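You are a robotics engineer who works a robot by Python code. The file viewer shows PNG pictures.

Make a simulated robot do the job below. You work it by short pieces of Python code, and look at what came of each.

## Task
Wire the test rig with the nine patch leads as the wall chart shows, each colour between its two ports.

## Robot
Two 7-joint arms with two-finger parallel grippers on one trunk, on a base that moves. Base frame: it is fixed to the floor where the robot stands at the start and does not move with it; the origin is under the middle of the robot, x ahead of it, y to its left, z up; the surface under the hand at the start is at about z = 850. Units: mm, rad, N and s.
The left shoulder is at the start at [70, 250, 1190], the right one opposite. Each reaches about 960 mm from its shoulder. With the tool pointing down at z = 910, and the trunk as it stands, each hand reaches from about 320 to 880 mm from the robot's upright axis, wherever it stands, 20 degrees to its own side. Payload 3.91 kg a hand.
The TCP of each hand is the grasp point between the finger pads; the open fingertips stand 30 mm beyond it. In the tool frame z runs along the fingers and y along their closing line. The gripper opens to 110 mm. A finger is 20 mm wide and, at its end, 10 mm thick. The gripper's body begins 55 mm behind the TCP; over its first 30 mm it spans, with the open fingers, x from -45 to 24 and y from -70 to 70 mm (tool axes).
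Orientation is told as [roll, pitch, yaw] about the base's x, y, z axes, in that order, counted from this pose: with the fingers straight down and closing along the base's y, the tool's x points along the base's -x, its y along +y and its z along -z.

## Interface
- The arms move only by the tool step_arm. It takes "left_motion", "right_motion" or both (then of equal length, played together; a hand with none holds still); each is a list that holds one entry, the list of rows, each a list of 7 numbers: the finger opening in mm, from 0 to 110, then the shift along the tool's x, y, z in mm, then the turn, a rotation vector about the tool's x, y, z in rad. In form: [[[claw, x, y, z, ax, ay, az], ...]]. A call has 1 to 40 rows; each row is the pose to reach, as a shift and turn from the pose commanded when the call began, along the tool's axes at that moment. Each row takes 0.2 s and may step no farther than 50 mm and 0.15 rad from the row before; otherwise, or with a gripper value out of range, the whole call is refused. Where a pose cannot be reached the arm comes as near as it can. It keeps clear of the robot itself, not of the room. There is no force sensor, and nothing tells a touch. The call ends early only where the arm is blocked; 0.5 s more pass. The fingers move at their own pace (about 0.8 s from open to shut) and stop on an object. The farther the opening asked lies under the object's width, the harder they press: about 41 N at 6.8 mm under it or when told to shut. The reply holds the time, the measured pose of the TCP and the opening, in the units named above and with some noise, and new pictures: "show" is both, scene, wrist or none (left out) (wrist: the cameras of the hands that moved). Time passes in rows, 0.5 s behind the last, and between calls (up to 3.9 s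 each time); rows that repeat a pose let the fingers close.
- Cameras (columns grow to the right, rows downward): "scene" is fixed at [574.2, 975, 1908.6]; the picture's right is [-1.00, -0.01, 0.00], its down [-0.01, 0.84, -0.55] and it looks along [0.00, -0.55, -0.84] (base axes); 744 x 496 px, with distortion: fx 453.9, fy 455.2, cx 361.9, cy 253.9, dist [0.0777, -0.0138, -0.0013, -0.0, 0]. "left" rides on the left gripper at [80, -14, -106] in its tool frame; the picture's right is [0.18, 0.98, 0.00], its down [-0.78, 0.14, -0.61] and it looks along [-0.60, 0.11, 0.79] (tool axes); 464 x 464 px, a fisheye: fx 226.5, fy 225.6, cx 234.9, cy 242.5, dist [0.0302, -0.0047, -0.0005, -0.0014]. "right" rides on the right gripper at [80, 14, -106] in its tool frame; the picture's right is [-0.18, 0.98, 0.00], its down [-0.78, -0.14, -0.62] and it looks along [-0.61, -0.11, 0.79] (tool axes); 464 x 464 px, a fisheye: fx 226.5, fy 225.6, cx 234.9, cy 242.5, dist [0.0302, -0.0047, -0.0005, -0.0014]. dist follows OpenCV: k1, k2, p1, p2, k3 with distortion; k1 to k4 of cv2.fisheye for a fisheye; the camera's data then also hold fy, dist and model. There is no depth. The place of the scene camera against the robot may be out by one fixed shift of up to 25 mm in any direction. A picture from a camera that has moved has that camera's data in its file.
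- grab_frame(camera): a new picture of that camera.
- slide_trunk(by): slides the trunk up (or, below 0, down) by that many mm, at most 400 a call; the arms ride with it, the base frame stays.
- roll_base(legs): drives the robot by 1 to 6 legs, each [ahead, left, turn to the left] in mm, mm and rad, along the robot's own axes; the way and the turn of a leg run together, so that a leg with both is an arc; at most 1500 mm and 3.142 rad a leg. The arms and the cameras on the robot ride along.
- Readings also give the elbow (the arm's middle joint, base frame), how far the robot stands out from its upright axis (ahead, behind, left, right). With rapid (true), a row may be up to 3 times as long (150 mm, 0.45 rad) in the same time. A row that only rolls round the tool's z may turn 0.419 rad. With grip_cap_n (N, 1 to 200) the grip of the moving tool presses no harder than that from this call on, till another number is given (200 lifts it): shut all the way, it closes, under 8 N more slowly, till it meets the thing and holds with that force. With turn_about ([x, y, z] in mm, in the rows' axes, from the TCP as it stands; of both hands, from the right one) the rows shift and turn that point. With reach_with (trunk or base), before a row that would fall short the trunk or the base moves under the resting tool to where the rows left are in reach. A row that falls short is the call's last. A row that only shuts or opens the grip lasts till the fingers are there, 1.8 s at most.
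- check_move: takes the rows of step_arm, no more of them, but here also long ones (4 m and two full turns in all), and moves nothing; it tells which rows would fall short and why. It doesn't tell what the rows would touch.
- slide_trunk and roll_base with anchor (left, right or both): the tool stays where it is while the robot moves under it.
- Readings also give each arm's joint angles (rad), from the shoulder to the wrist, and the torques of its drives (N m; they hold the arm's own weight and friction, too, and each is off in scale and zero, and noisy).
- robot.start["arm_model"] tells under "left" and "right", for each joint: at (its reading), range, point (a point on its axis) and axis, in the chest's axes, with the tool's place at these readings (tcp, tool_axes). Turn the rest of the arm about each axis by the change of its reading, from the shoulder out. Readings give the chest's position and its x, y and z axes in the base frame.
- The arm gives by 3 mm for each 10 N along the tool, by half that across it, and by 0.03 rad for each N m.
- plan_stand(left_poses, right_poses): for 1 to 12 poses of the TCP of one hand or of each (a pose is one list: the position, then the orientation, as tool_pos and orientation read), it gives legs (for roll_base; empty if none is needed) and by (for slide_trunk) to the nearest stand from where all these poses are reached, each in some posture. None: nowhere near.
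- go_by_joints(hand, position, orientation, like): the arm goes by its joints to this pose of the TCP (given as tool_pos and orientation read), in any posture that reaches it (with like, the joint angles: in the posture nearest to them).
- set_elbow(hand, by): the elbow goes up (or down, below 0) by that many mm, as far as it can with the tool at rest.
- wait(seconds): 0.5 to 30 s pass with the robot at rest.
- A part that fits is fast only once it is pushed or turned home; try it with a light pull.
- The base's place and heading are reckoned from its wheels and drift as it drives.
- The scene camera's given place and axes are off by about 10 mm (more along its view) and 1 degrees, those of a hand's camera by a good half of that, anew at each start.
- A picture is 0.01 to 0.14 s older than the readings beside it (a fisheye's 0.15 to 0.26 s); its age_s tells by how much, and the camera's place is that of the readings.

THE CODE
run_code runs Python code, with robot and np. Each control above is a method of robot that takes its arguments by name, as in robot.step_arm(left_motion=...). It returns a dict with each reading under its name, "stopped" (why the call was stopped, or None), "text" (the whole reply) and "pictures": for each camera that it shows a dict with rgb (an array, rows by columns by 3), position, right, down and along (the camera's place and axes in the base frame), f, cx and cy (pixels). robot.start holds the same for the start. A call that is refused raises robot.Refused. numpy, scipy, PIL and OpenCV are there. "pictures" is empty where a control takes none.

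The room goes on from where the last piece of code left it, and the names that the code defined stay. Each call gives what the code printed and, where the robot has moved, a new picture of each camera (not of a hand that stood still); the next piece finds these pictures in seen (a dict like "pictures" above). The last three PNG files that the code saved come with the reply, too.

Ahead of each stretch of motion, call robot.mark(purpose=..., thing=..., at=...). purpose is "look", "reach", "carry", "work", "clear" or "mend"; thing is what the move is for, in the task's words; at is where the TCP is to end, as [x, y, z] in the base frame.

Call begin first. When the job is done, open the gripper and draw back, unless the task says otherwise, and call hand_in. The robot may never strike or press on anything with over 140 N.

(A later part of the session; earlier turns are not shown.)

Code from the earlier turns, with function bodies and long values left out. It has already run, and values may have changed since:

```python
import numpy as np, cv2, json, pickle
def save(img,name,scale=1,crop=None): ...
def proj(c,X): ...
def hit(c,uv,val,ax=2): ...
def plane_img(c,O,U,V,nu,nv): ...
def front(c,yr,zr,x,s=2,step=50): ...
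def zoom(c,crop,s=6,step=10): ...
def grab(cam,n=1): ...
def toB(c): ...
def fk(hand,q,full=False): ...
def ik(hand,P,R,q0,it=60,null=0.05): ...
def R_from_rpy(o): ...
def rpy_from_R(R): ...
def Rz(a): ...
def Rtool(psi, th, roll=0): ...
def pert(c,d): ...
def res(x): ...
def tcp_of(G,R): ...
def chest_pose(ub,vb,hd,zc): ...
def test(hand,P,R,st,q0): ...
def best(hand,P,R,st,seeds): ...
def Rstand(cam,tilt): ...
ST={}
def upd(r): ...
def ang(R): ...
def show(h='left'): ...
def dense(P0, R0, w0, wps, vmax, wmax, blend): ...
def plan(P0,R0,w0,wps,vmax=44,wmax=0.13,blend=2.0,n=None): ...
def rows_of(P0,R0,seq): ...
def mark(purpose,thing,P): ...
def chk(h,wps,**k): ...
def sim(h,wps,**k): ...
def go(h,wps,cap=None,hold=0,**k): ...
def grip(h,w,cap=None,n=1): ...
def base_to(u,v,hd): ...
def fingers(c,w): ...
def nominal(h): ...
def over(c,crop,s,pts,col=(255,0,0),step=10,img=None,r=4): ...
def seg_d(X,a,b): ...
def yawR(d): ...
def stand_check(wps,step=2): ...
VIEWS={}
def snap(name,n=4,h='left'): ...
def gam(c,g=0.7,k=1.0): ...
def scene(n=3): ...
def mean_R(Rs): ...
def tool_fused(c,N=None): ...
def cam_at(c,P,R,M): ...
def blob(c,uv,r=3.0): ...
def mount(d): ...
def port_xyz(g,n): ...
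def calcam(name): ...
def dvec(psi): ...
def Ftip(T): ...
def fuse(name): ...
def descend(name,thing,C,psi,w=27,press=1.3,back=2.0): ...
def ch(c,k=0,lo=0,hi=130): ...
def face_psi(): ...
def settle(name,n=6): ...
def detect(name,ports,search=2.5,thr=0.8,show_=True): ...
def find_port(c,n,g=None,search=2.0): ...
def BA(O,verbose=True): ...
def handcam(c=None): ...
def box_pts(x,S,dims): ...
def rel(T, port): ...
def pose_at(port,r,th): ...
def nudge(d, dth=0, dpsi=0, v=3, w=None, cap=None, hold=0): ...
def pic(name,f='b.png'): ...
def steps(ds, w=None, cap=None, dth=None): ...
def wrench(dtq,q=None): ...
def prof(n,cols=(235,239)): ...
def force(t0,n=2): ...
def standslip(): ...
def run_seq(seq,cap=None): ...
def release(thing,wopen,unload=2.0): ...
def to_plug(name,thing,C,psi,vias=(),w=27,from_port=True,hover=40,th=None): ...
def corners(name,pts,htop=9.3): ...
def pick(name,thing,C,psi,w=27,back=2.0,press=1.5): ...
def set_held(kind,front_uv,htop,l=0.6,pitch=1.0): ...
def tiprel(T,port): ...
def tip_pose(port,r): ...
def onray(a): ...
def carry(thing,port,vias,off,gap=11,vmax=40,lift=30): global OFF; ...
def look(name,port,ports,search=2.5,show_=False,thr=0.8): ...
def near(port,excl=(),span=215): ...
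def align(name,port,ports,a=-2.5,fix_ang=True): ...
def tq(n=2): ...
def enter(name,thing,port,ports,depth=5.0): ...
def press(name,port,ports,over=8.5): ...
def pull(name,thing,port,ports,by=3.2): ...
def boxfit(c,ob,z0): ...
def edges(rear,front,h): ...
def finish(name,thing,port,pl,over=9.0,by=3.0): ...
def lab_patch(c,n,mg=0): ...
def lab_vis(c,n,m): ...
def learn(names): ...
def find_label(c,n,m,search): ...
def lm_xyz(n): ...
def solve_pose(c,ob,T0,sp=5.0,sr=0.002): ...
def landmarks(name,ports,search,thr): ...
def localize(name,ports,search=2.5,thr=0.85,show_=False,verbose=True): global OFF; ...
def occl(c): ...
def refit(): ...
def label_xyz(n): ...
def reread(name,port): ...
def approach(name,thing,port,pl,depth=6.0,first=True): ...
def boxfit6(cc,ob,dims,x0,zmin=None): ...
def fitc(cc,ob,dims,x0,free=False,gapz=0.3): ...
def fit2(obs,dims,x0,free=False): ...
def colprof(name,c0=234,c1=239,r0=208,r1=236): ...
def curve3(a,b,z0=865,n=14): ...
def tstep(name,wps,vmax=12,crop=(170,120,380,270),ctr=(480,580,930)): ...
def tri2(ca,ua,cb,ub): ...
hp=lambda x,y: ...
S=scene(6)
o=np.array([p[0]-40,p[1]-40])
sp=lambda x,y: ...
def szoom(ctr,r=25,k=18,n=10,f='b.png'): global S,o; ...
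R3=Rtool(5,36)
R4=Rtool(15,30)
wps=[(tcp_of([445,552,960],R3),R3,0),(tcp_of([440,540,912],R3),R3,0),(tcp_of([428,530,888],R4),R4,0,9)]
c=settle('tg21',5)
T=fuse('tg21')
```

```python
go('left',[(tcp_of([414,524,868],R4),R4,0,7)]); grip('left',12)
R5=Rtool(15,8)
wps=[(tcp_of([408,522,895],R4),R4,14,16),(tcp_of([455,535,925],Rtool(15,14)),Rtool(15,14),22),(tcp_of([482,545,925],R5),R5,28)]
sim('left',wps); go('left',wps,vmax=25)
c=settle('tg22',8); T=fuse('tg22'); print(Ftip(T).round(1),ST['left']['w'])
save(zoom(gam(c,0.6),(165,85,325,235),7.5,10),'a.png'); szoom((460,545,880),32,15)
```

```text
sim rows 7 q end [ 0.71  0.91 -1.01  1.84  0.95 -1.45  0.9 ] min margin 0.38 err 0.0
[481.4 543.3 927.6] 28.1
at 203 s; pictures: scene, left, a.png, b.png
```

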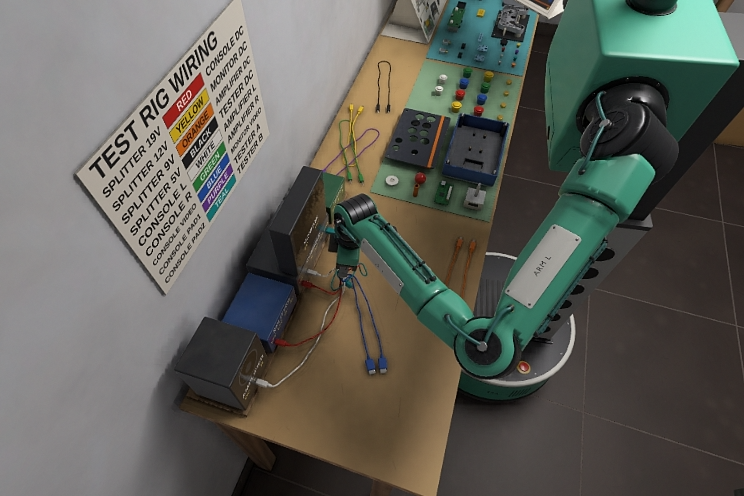

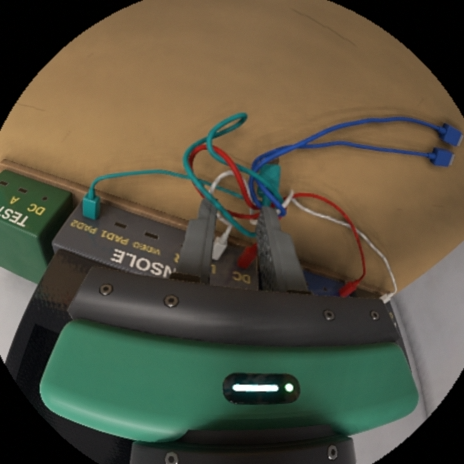

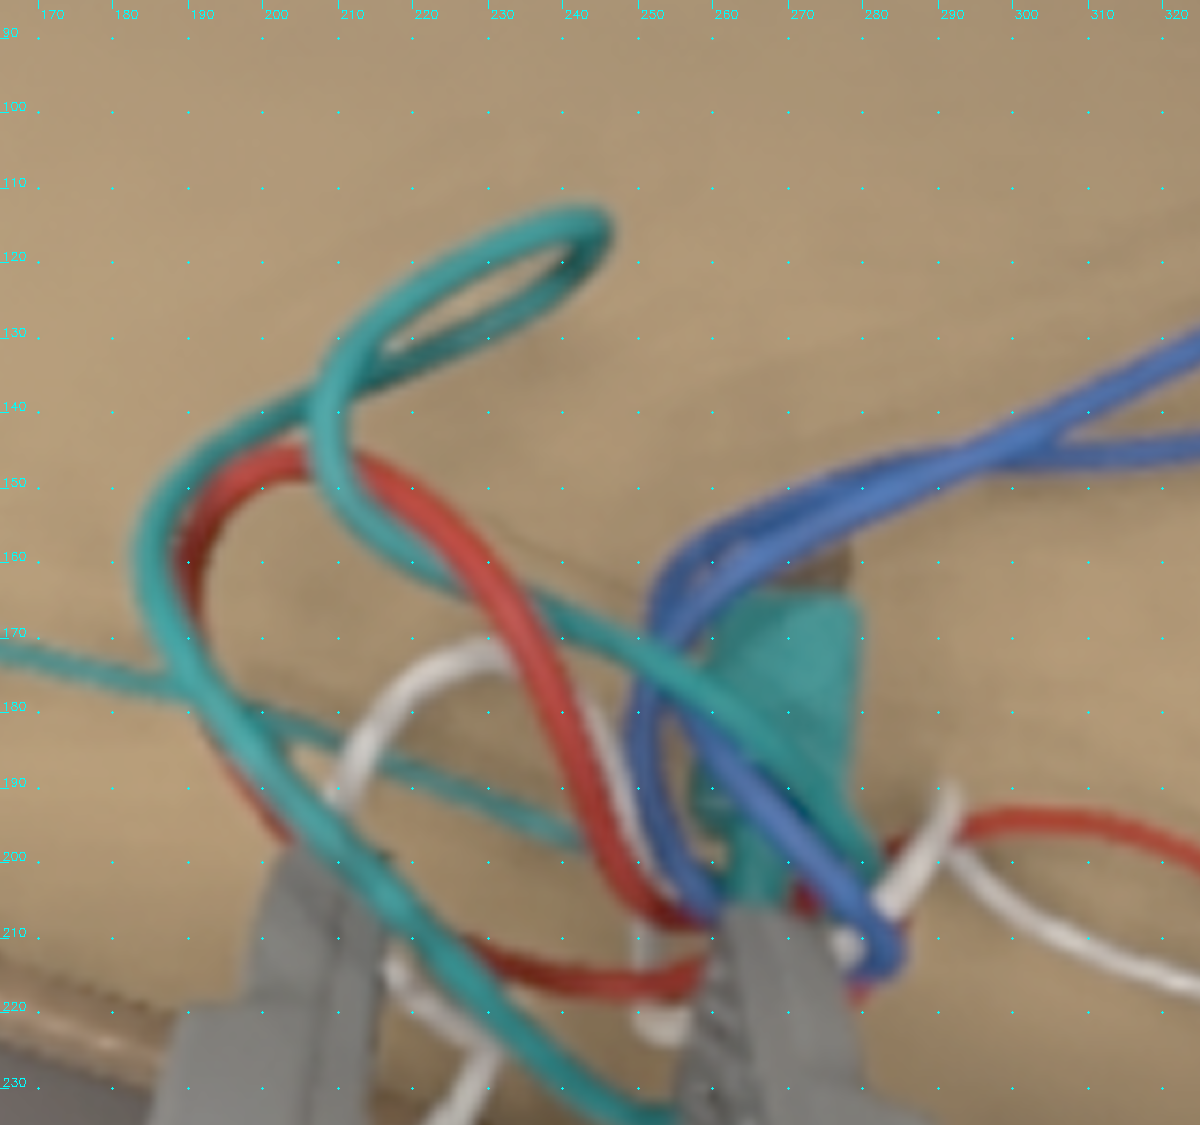

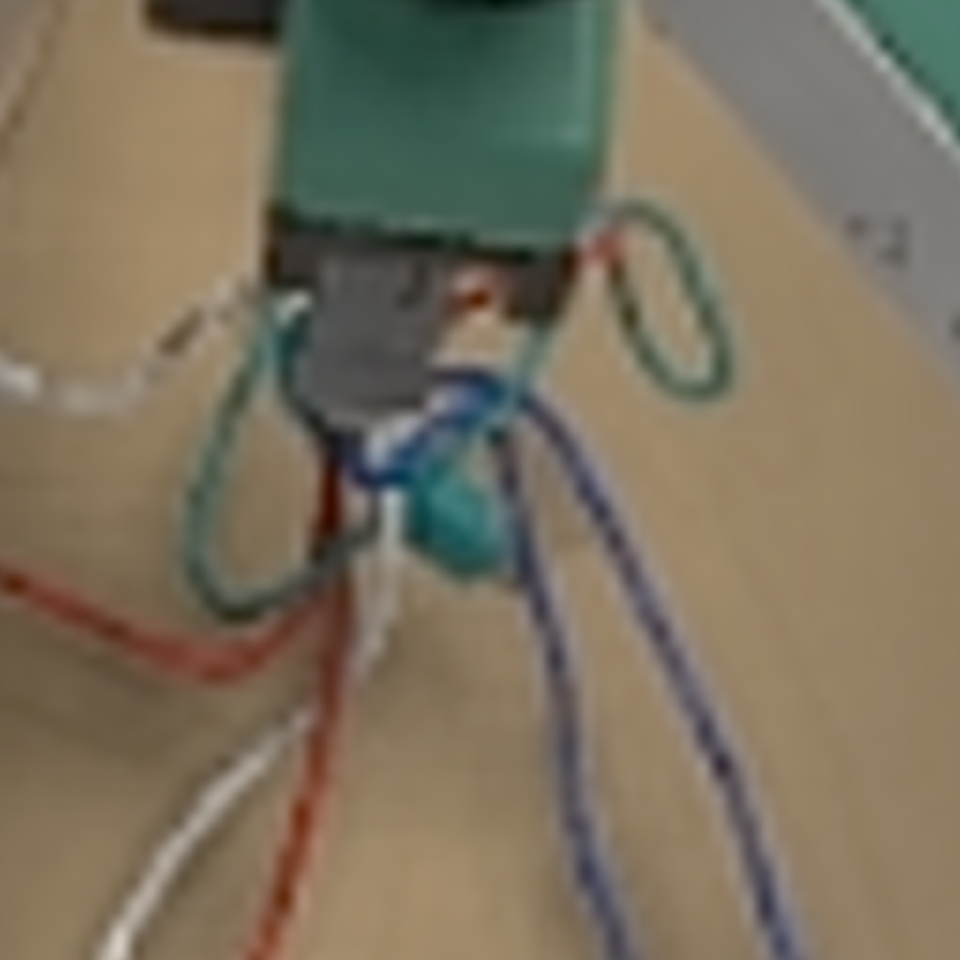

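```python
c22=calcam('tg22'); sp=lambda x,y: o+np.array([x,y])/15
for n,a,b in (('body front',(272,165),sp(475,560)),('body rear',(266,193),sp(428,497)),('blue bight',(283,213),sp(375,478)),('teal loop',(245,115),sp(705,392))):
    print(n,*tri2(c22,np.array(a),S,b))
save(zoom(gam(VIEWS['tg22'],0.6),(225,145,315,265),10,10),'a.png')
```

```text
body front [455.4 562.  881.2] [ 0.1 -0.1 -0.1 -0.1]
body rear [467.6 562.6 903.7] [ 1.8 -1.9 -3.2 -2.9]
blue bight [468.8 574.3 922.2] [ 0.2 -0.2 -0.3 -0.3]
teal loop [426.7 522.7 889.4] [-0.1  0.1  0.2  0.1]
at 203 s; pictures: a.png
```

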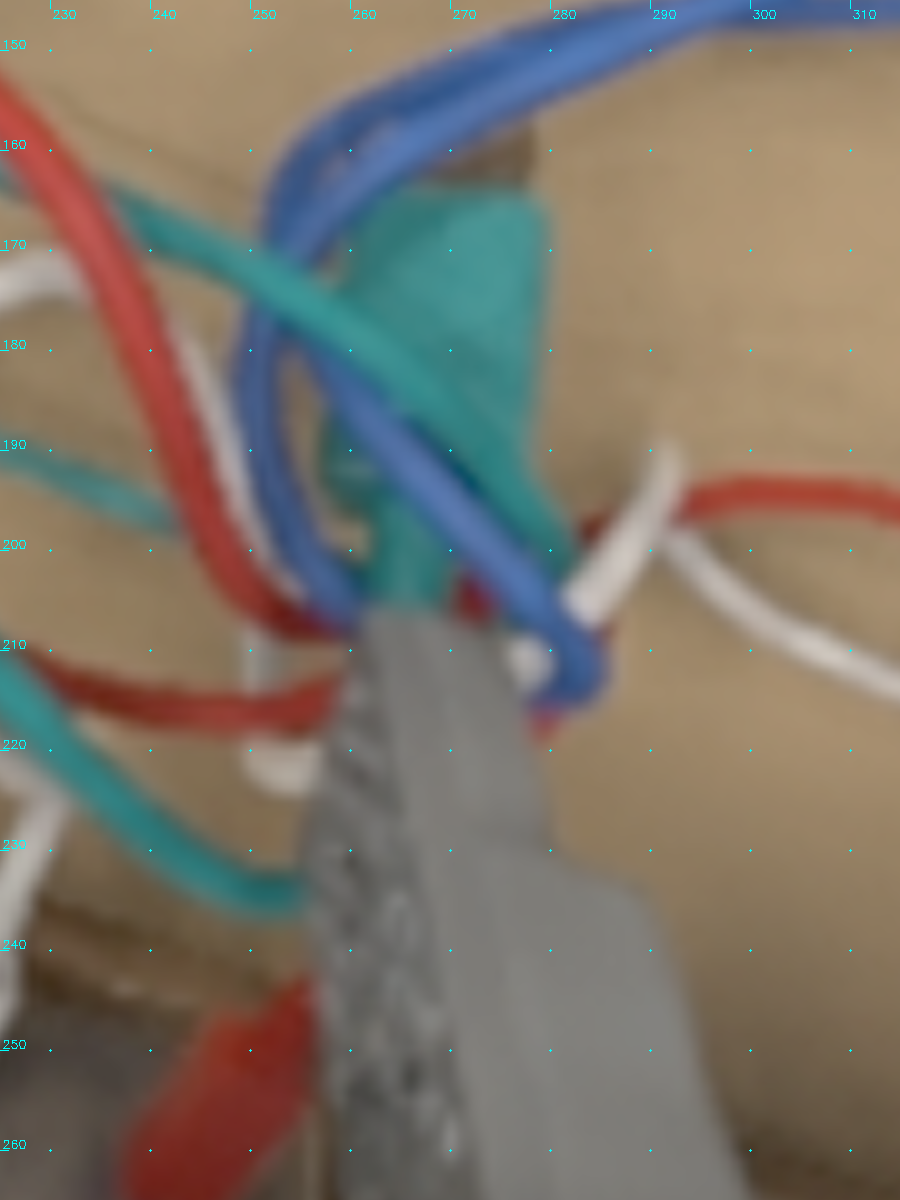

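```python
mark('mend','teal lead, caught under the white lead',[484,515,910])
wps=[(tcp_of([482,543,905],R5),R5,28,10),(tcp_of([486,522,888],R5),R5,28,8),(tcp_of([487,510,874],R5),R5,28,7)]
go('left',wps,vmax=12)
c=settle('tg23',5); T=fuse('tg23'); print(Ftip(T).round(1),ST['left']['w'])
save(zoom(gam(c,0.6),(165,115,355,275),6.3,10),'a.png'); szoom((460,545,870),32,15)
```

```text
[486.7 511.5 874.4] 28.1
at 206 s; pictures: scene, left, a.png, b.png
```

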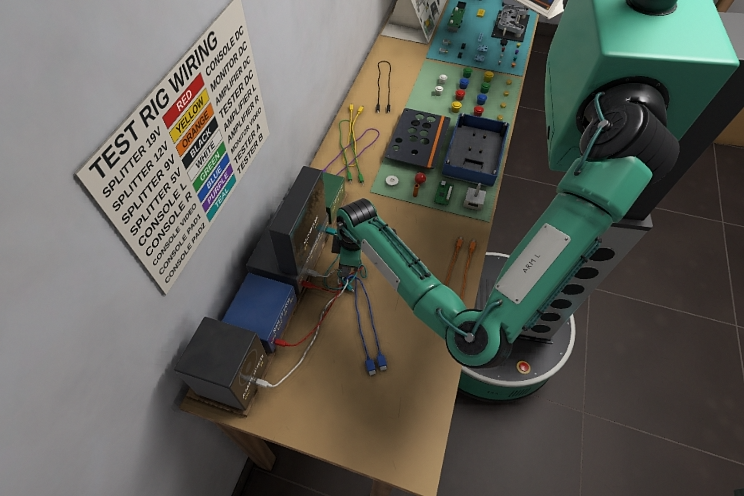

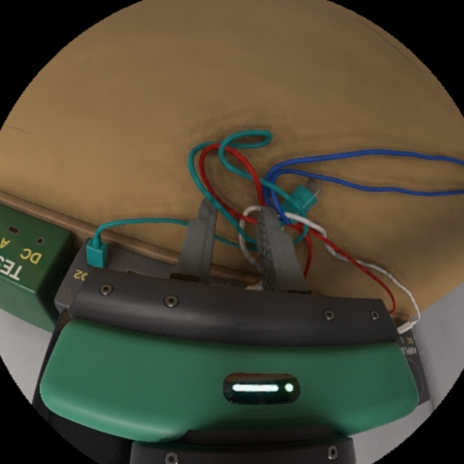

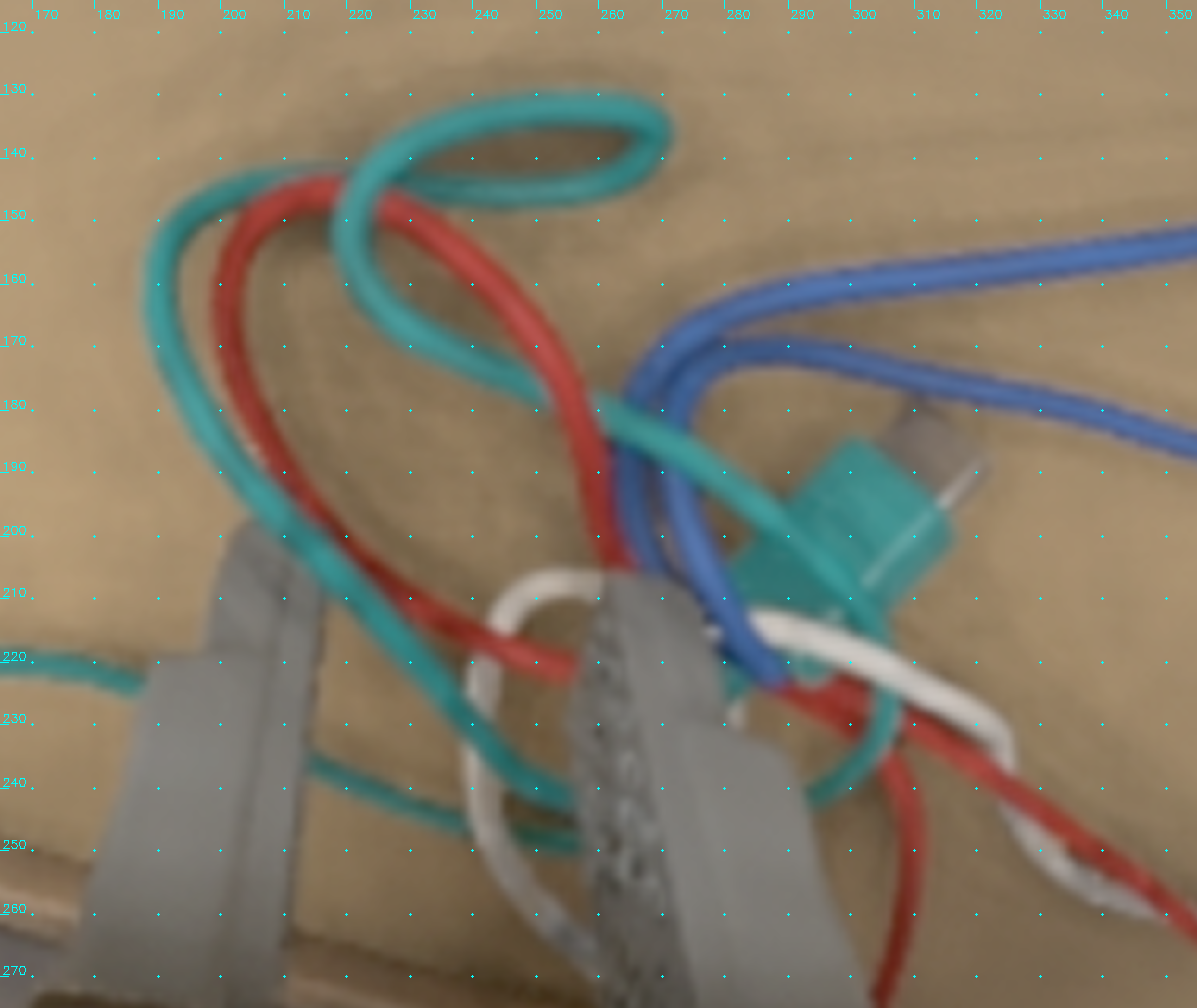

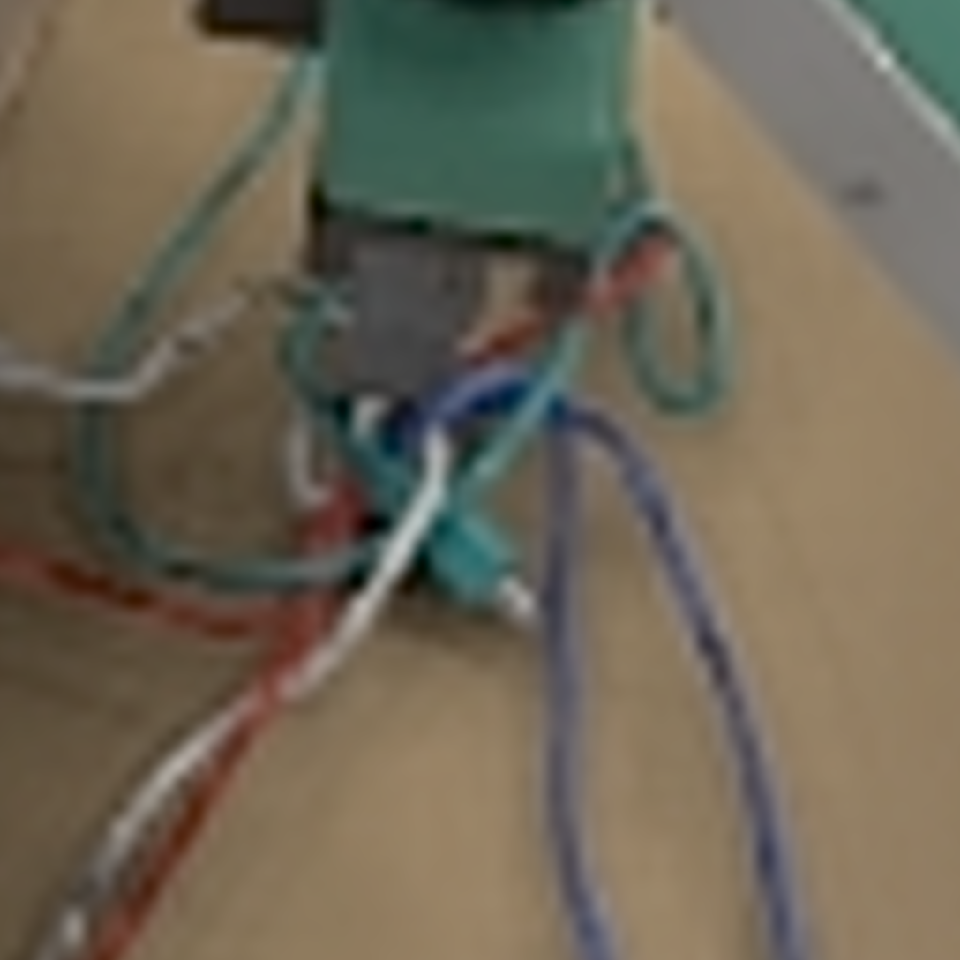

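```python
R6=Rtool(55,4)
wps=[(tcp_of([488,511,880],R6),R6,30,8),(tcp_of([488,511,915],R6),R6,30,12),(tcp_of([484,520,935],Rtool(62,4)),Rtool(62,4),30,16)]
go('left',wps,vmax=14)
c=settle('tg24',6); T=fuse('tg24'); print(Ftip(T).round(1),ST['left']['w'])
save(zoom(gam(c,0.6),(175,115,335,265),7.5,10),'a.png'); szoom((460,545,870),32,15)
```

```text
[483.  519.4 934.8] 29.9
at 209 s; pictures: scene, left, a.png, b.png
```

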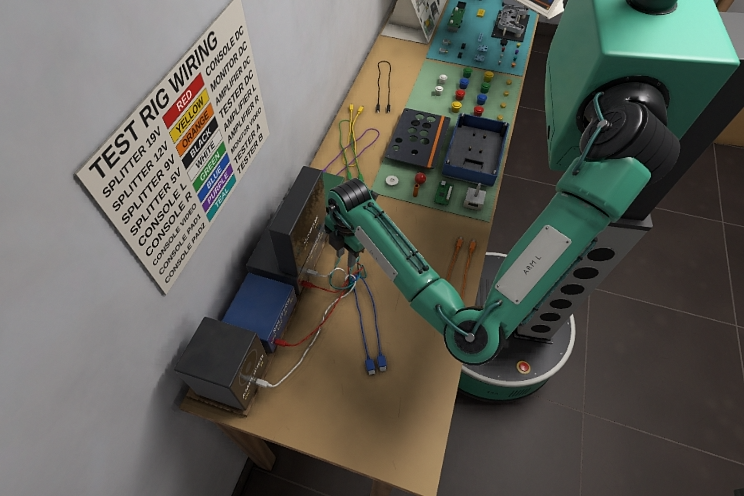

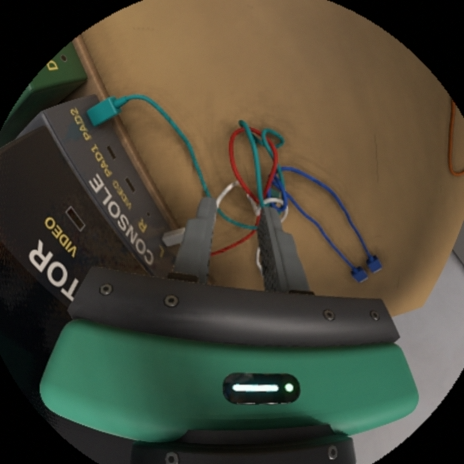

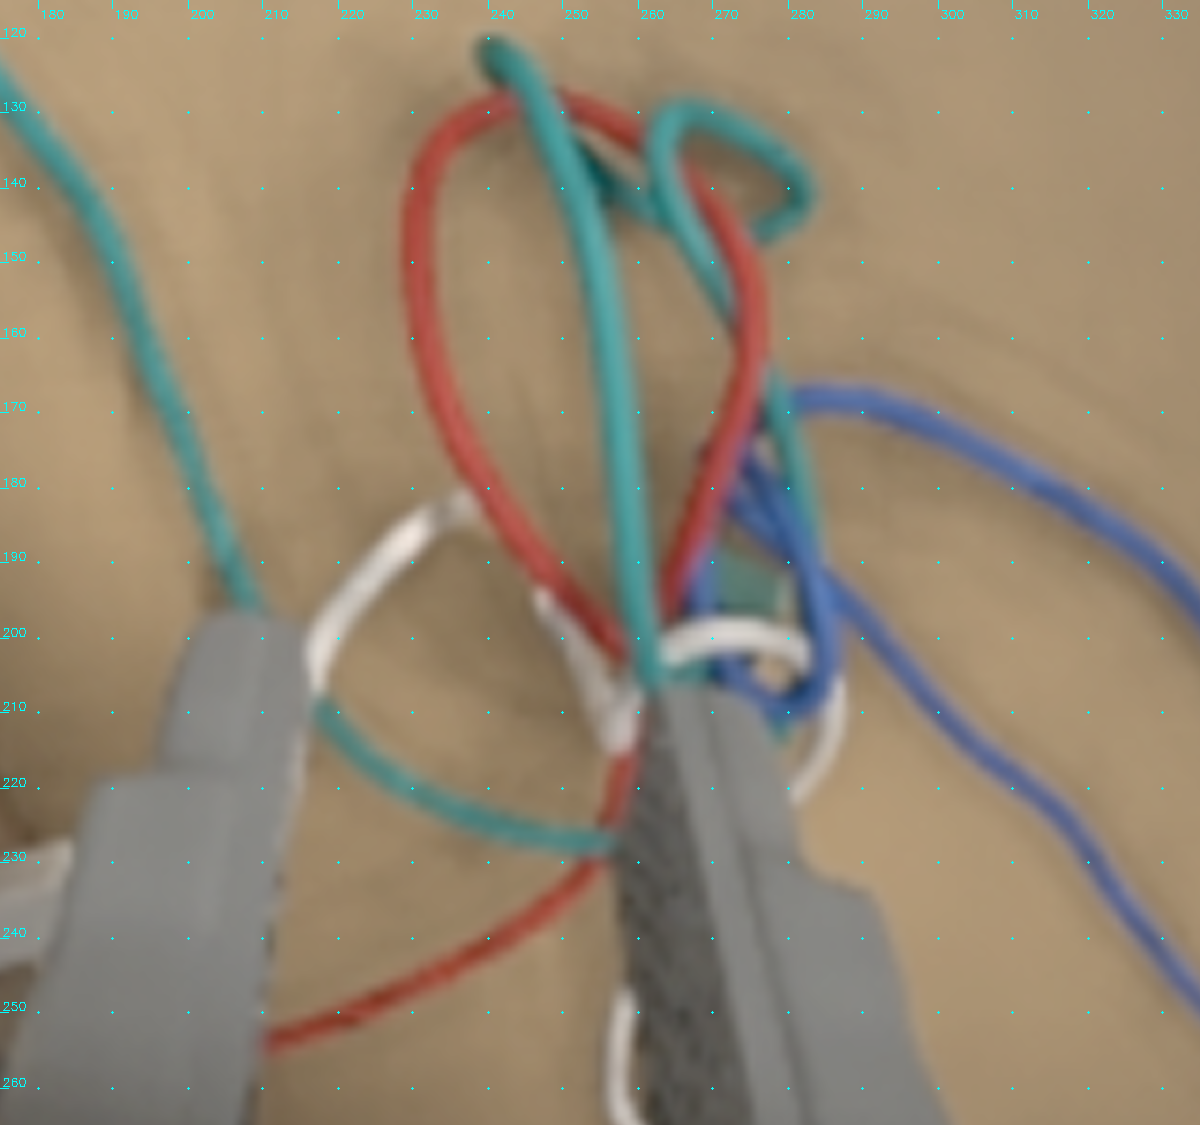

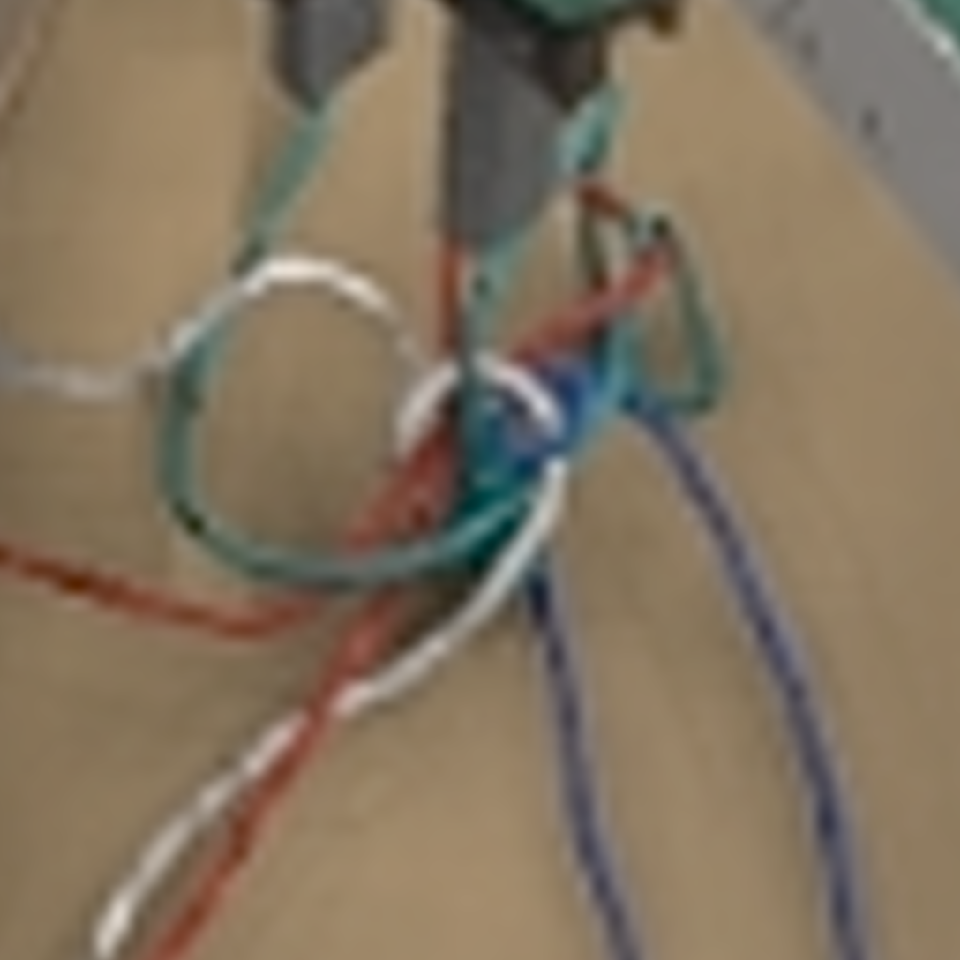

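```python
c24=calcam('tg24'); sp=lambda x,y: o+np.array([x,y])/15
for n,a,b in (('body',(274,195),sp(492,535)),('white apex',(272,199),sp(500,365)),('blue bight',(280,209),sp(545,455))):
    print(n,*tri2(c24,np.array(a),S,b))
for psi in (100,120,140,160):
  for th in (-45,-55):
    R=Rtool(psi,th); F=np.array([455,540,870.]); Fh=F-55*R[:,2]+[0,0,10]
    print(psi,th,end=' '); sim('left',[(tcp_of([450,570,960],Rtool(psi-15,-15)),Rtool(psi-15,-15),28),(tcp_of(Fh,R),R,28),(tcp_of(F,R),R,28)])
```

```text
body [455.  551.8 867.3] [-0.3  0.1  0.4  0.1]
white apex [457.9 536.7 898.5] [-0.6  0.3  1.   0.2]
blue bight [450.8 550.  895.7] [ 1.9 -0.9 -3.  -0.5]
100 -45 sim rows 12 q end [ 0.37  0.92 -0.67  1.48  1.79 -1.17  1.64] min margin 0.32 err 0.0
100 -55 sim rows 14 q end [ 0.32  0.87 -0.59  1.38  1.94 -1.24  1.48] min margin 0.32 err 0.0
120 -45 sim rows 15 q end [ 0.21  0.99 -0.61  1.65  1.69 -0.86  1.98] min margin 0.32 err 0.0
120 -55 sim rows 16 q end [ 0.11  0.92 -0.47  1.57  1.89 -0.89  1.73] min margin 0.32 err 0.0
140 -45 sim rows 17 q end [-0.02  0.91 -0.39  1.8   1.29 -0.72  2.47] min margin 0.32 err 0.0
140 -55 sim rows 18 q end [-0.06  0.94 -0.41  1.75  1.62 -0.53  2.15] min margin 0.32 err 0.0
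160 -45 sim rows 20 q end [-0.17  0.2   0.2   1.93  0.71 -1.16  2.47] min margin 0.02 err 0.0
160 -55 sim rows 21 q end [-0.23  0.21  0.23  1.89  0.9  -0.97  2.32] min margin 0.04 err 0.0
at 209 s; pictures: none, as the robot has not moved
```

```python
R7=Rtool(112,-38); F7=np.array([443,585,918.])
wps=[(tcp_of([462,560,945],Rtool(90,-18)),Rtool(90,-18),30),(tcp_of(F7,R7),R7,30)]
sim('left',wps); mark('reach','teal lead, second plug',tcp_of([455,551,867],R7)); go('left',wps,vmax=30); show()
c=settle('tg25',8); T=fuse('tg25'); print(Ftip(T).round(1),ST['left']['w'])
save(zoom(gam(c,0.6),(185,120,305,230),10,10),'a.png'); szoom((460,545,870),32,15)
```

```text
sim rows 11 q end [ 0.31  1.09 -0.62  1.67  1.71 -1.06  1.94] min margin 0.32 err 0.0
left t 211.6 P [436.3 603.4 939.2] G [443.1 586.2 915.6] psi,th,roll [111.66 -38.04   0.09] w 29.9 q [ 0.13  0.88 -0.23  1.68  1.49 -1.31  1.95] el [  24.  725. 1096.] chest z 1351.0
[443.6 586.5 915.5] 29.9
at 212 s; pictures: scene, left, a.png, b.png
```

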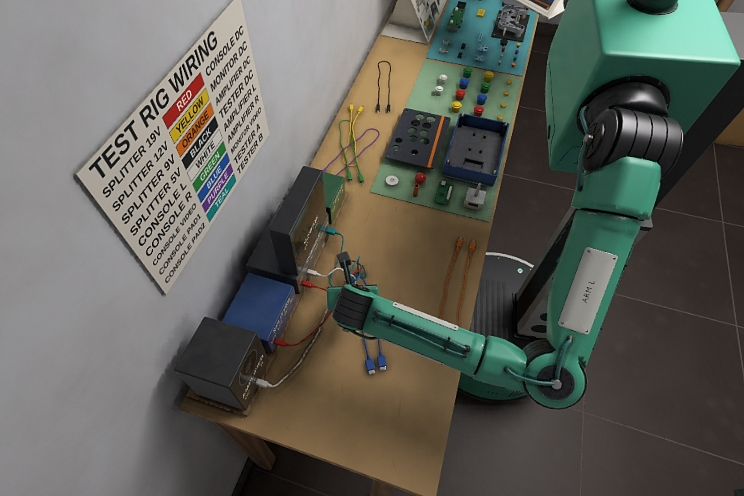

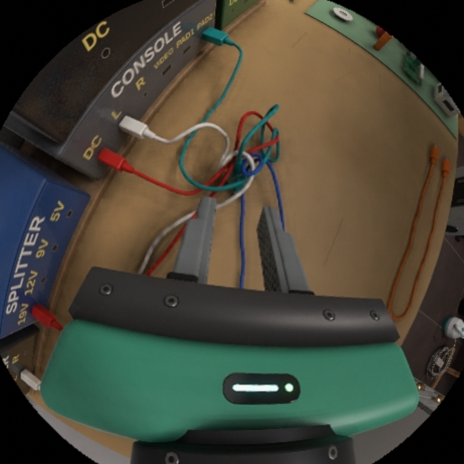

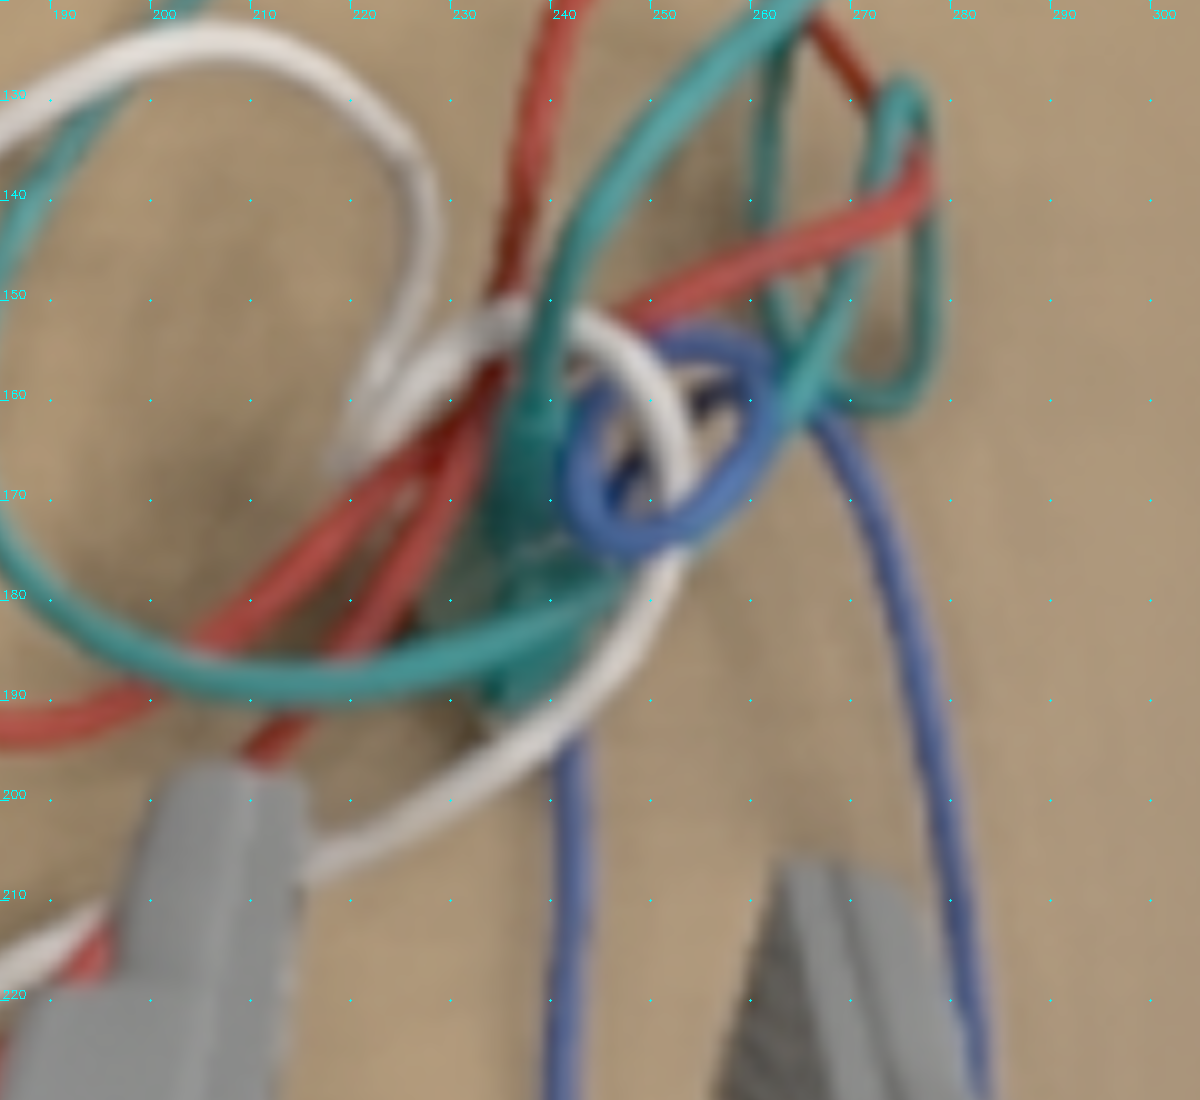

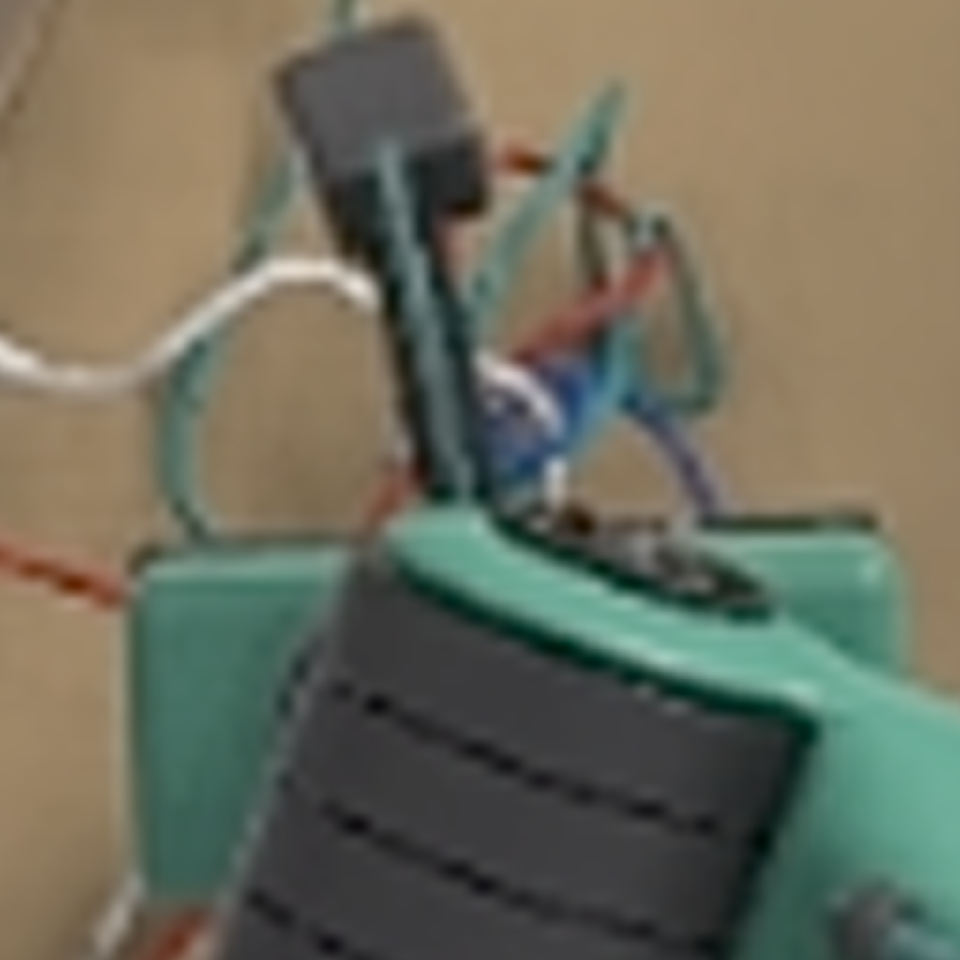

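```python
c=snap('tg25b',14); save(zoom(gam(c,0.45,1.25),(215,155,265,205),22,5),'a.png')
save(zoom(gam(VIEWS['tg24'],0.45,1.25),(255,175,295,215),24,5),'b.png')
```

```text
at 212 s; pictures: a.png, b.png
```

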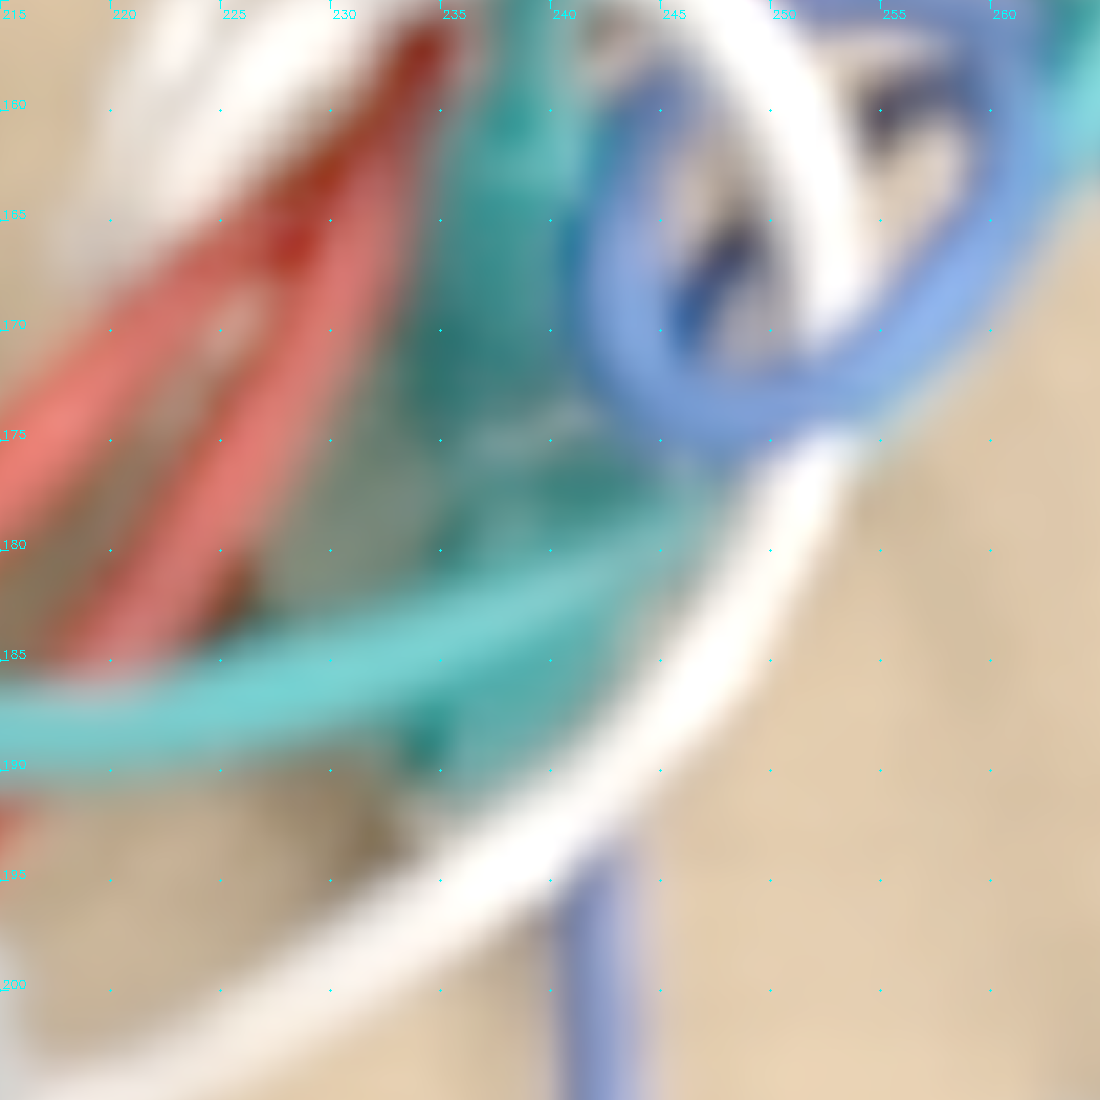

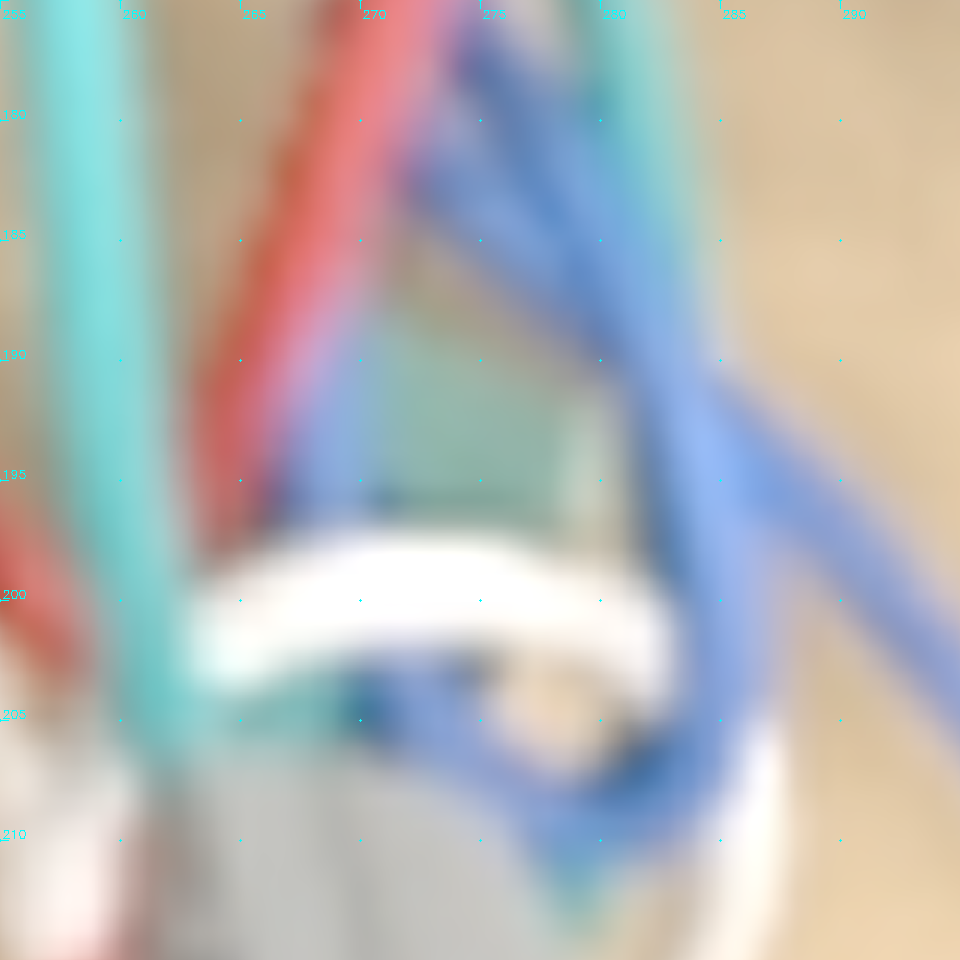

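```python
c25=calcam('tg25')
for n,uv,zs in (('nose',(236,193.5),(851,854)),('rear',(238,172),(876,880,884)),('boot end',(238.5,161),(888,892,896)),('blue low',(242,197),(852,856)),('blue low2',(247.5,168),(853,860,870)),('blue low3',(256.5,160),(853,860,870))):
    print(n,[(z,hit(c25,[uv],z)[0][:2].round(1).tolist(),proj(c24,hit(c25,[uv],z))[0].round(0).tolist()) for z in zs])
cA,cB=c25,c24
v=curve3([(186,174),(193,182),(203,187),(215,188.5),(228,186),(240,182.5),(250,177),(258,170),(265,160),(271,148),(273,135)],[(218,209),(227,219),(240,225),(256,227),(268,222),(278,213),(283,200),(282,185),(279,168),(272,156),(265,144),(263,135)]); print('U'); print(v[::10].round(1))
v=curve3([(216,206),(228,200),(240,193),(248,185),(252,175),(253,166),(250,158),(244,153),(236,152),(228,157),(222,164)],[(257,262),(258,248),(268,235),(281,222),(286,212),(285,206),(281,202),(274,199),(266,200),(260,205),(257,213)]); print('white'); print(v[::10].round(1))
S24=S
```

```text
nose [(851, [451.3, 558.2], [276.0, 192.0]), (854, [451.3, 558.9], [277.0, 194.0])]
rear [(876, [459.5, 546.2], [269.0, 196.0]), (880, [459.3, 547.5], [270.0, 199.0]), (884, [459.1, 548.9], [271.0, 202.0])]
boot end [(888, [463.4, 541.4], [265.0, 199.0]), (892, [463.2, 543.0], [266.0, 203.0]), (896, [462.9, 544.5], [267.0, 207.0])]
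blue low [(852, [444.5, 558.4], [283.0, 191.0]), (856, [444.6, 559.4], [283.0, 194.0])]
blue low2 [(853, [454.5, 529.6], [268.0, 170.0]), (860, [454.4, 532.3], [269.0, 175.0]), (870, [454.2, 536.1], [271.0, 183.0])]
blue low3 [(853, [450.9, 517.0], [268.0, 157.0]), (860, [450.9, 520.0], [270.0, 163.0]), (870, [450.9, 524.4], [272.0, 171.0])]
U
[[497.9 571.1 876.5   0.3]
 [490.8 574.3 878.5   0.4]
 [484.  575.3 880.    0.4]
 [477.4 574.6 881.5   0.1]
 [471.4 572.6 883.    0.2]
 [465.8 569.5 884.5   0.2]
 [460.9 565.8 886.    0.4]
 [456.4 561.4 887.    0.1]
 [452.6 556.5 887.5   0.1]
 [449.4 550.9 888.    0.2]
 [446.9 543.8 885.5   0.1]
 [445.  534.2 878.5   0.2]
 [444.  525.7 876.    0.4]
 [444.3 521.3 883.    0.7]
 [445.4 515.5 886.5   0.2]
 [447.3 507.4 885.5   0.1]]
white
[[460.5 583.3 880.    0.2]
 [457.5 579.1 882.    0.2]
 [454.5 574.8 883.5   0.1]
 [451.7 570.5 885.    0.3]
 [449.2 565.8 885.5   0.2]
 [447.4 560.9 886.    0.1]
 [446.5 556.2 888.5   0.9]
 [446.6 552.4 894.    1. ]
 [447.9 548.2 897.5   0.1]
 [450.4 542.9 896.5   0.2]
 [454.2 539.1 897.    0.2]
 [458.9 536.9 897.5   0.4]
 [463.8 536.9 897.5   0.2]
 [468.1 539.4 897.5   0.3]
 [471.2 543.4 896.    0.3]
 [472.8 548.2 894.    0.2]]
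at 212 s; pictures: none, as the robot has not moved
```

```python
R7=Rtool(145,-47); d7=dvec(145); Fg=np.array([456.2,551.8,868.8])
wps=[(tcp_of(Fg+48*d7+[0,0,26],R7),R7,29),(tcp_of(Fg+36*d7+[0,0,1],R7),R7,29,12),(tcp_of(Fg+5*d7,R7),R7,29,8)]
sim('left',wps,vmax=25); go('left',wps,vmax=25); show()
c=settle('tg26',10); T=fuse('tg26'); print(Ftip(T).round(1),ST['left']['w'])
save(zoom(gam(c,0.5,1.2),(200,165,285,245),13,5),'a.png')
```

```text
sim rows 13 q end [-0.15  0.54  0.03  1.81  1.11 -1.02  2.32] min margin 0.63 err 0.0
left t 215.0 P [434.8 566.9 889.8] G [452.8 554.4 869.3] psi,th,roll [145.06 -46.87  -0.04] w 29.9 q [-0.15  0.71 -0.11  1.82  1.18 -0.86  2.42] el [ -50.  667. 1045.] chest z 1351.0
[452.7 554.4 869.1] 29.9
at 216 s; pictures: scene, left, a.png
```

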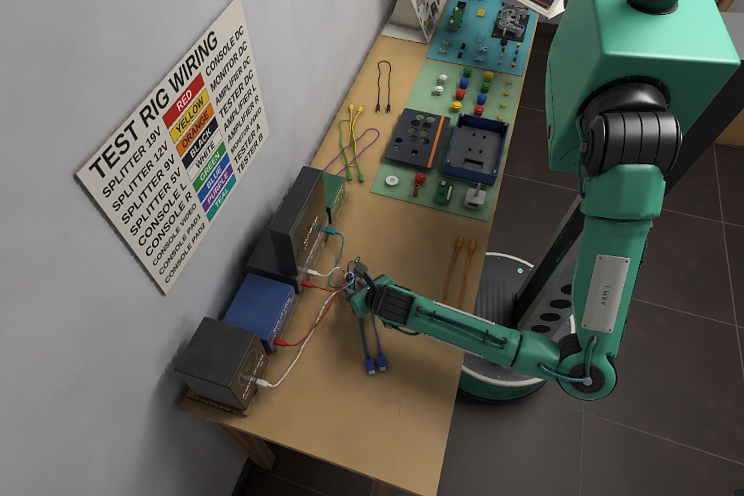

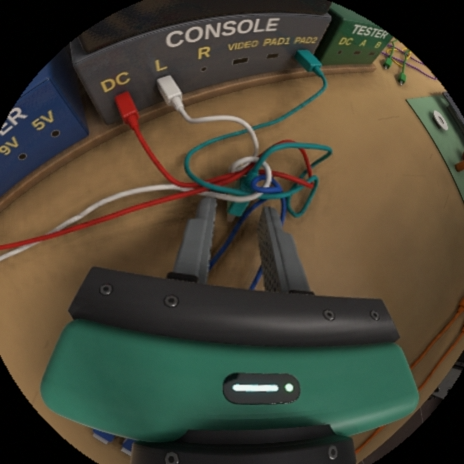

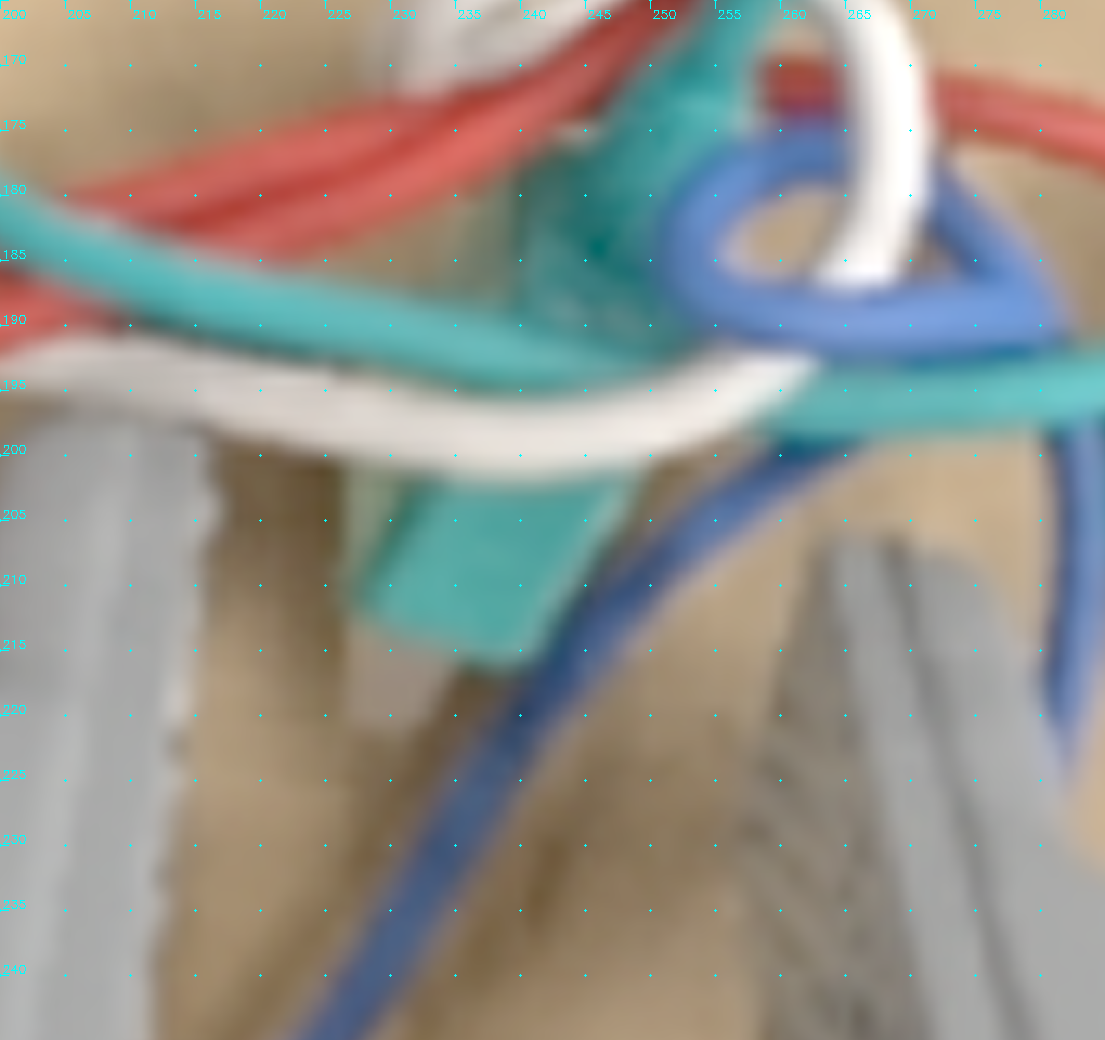

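```python
go('left',[(tcp_of(Fg+0.5*d7+[0,0,0.5],R7),R7,29)],vmax=4)
grip('left',0,cap=200); c=settle('tg27',8); T=fuse('tg27'); print(Ftip(T).round(1),ST['left']['w'])
save(zoom(gam(c,0.5,1.2),(200,165,285,245),13,5),'a.png')
```

```text
[455.8 551.3 869.8] 0.2
at 217 s; pictures: scene, left, a.png
```

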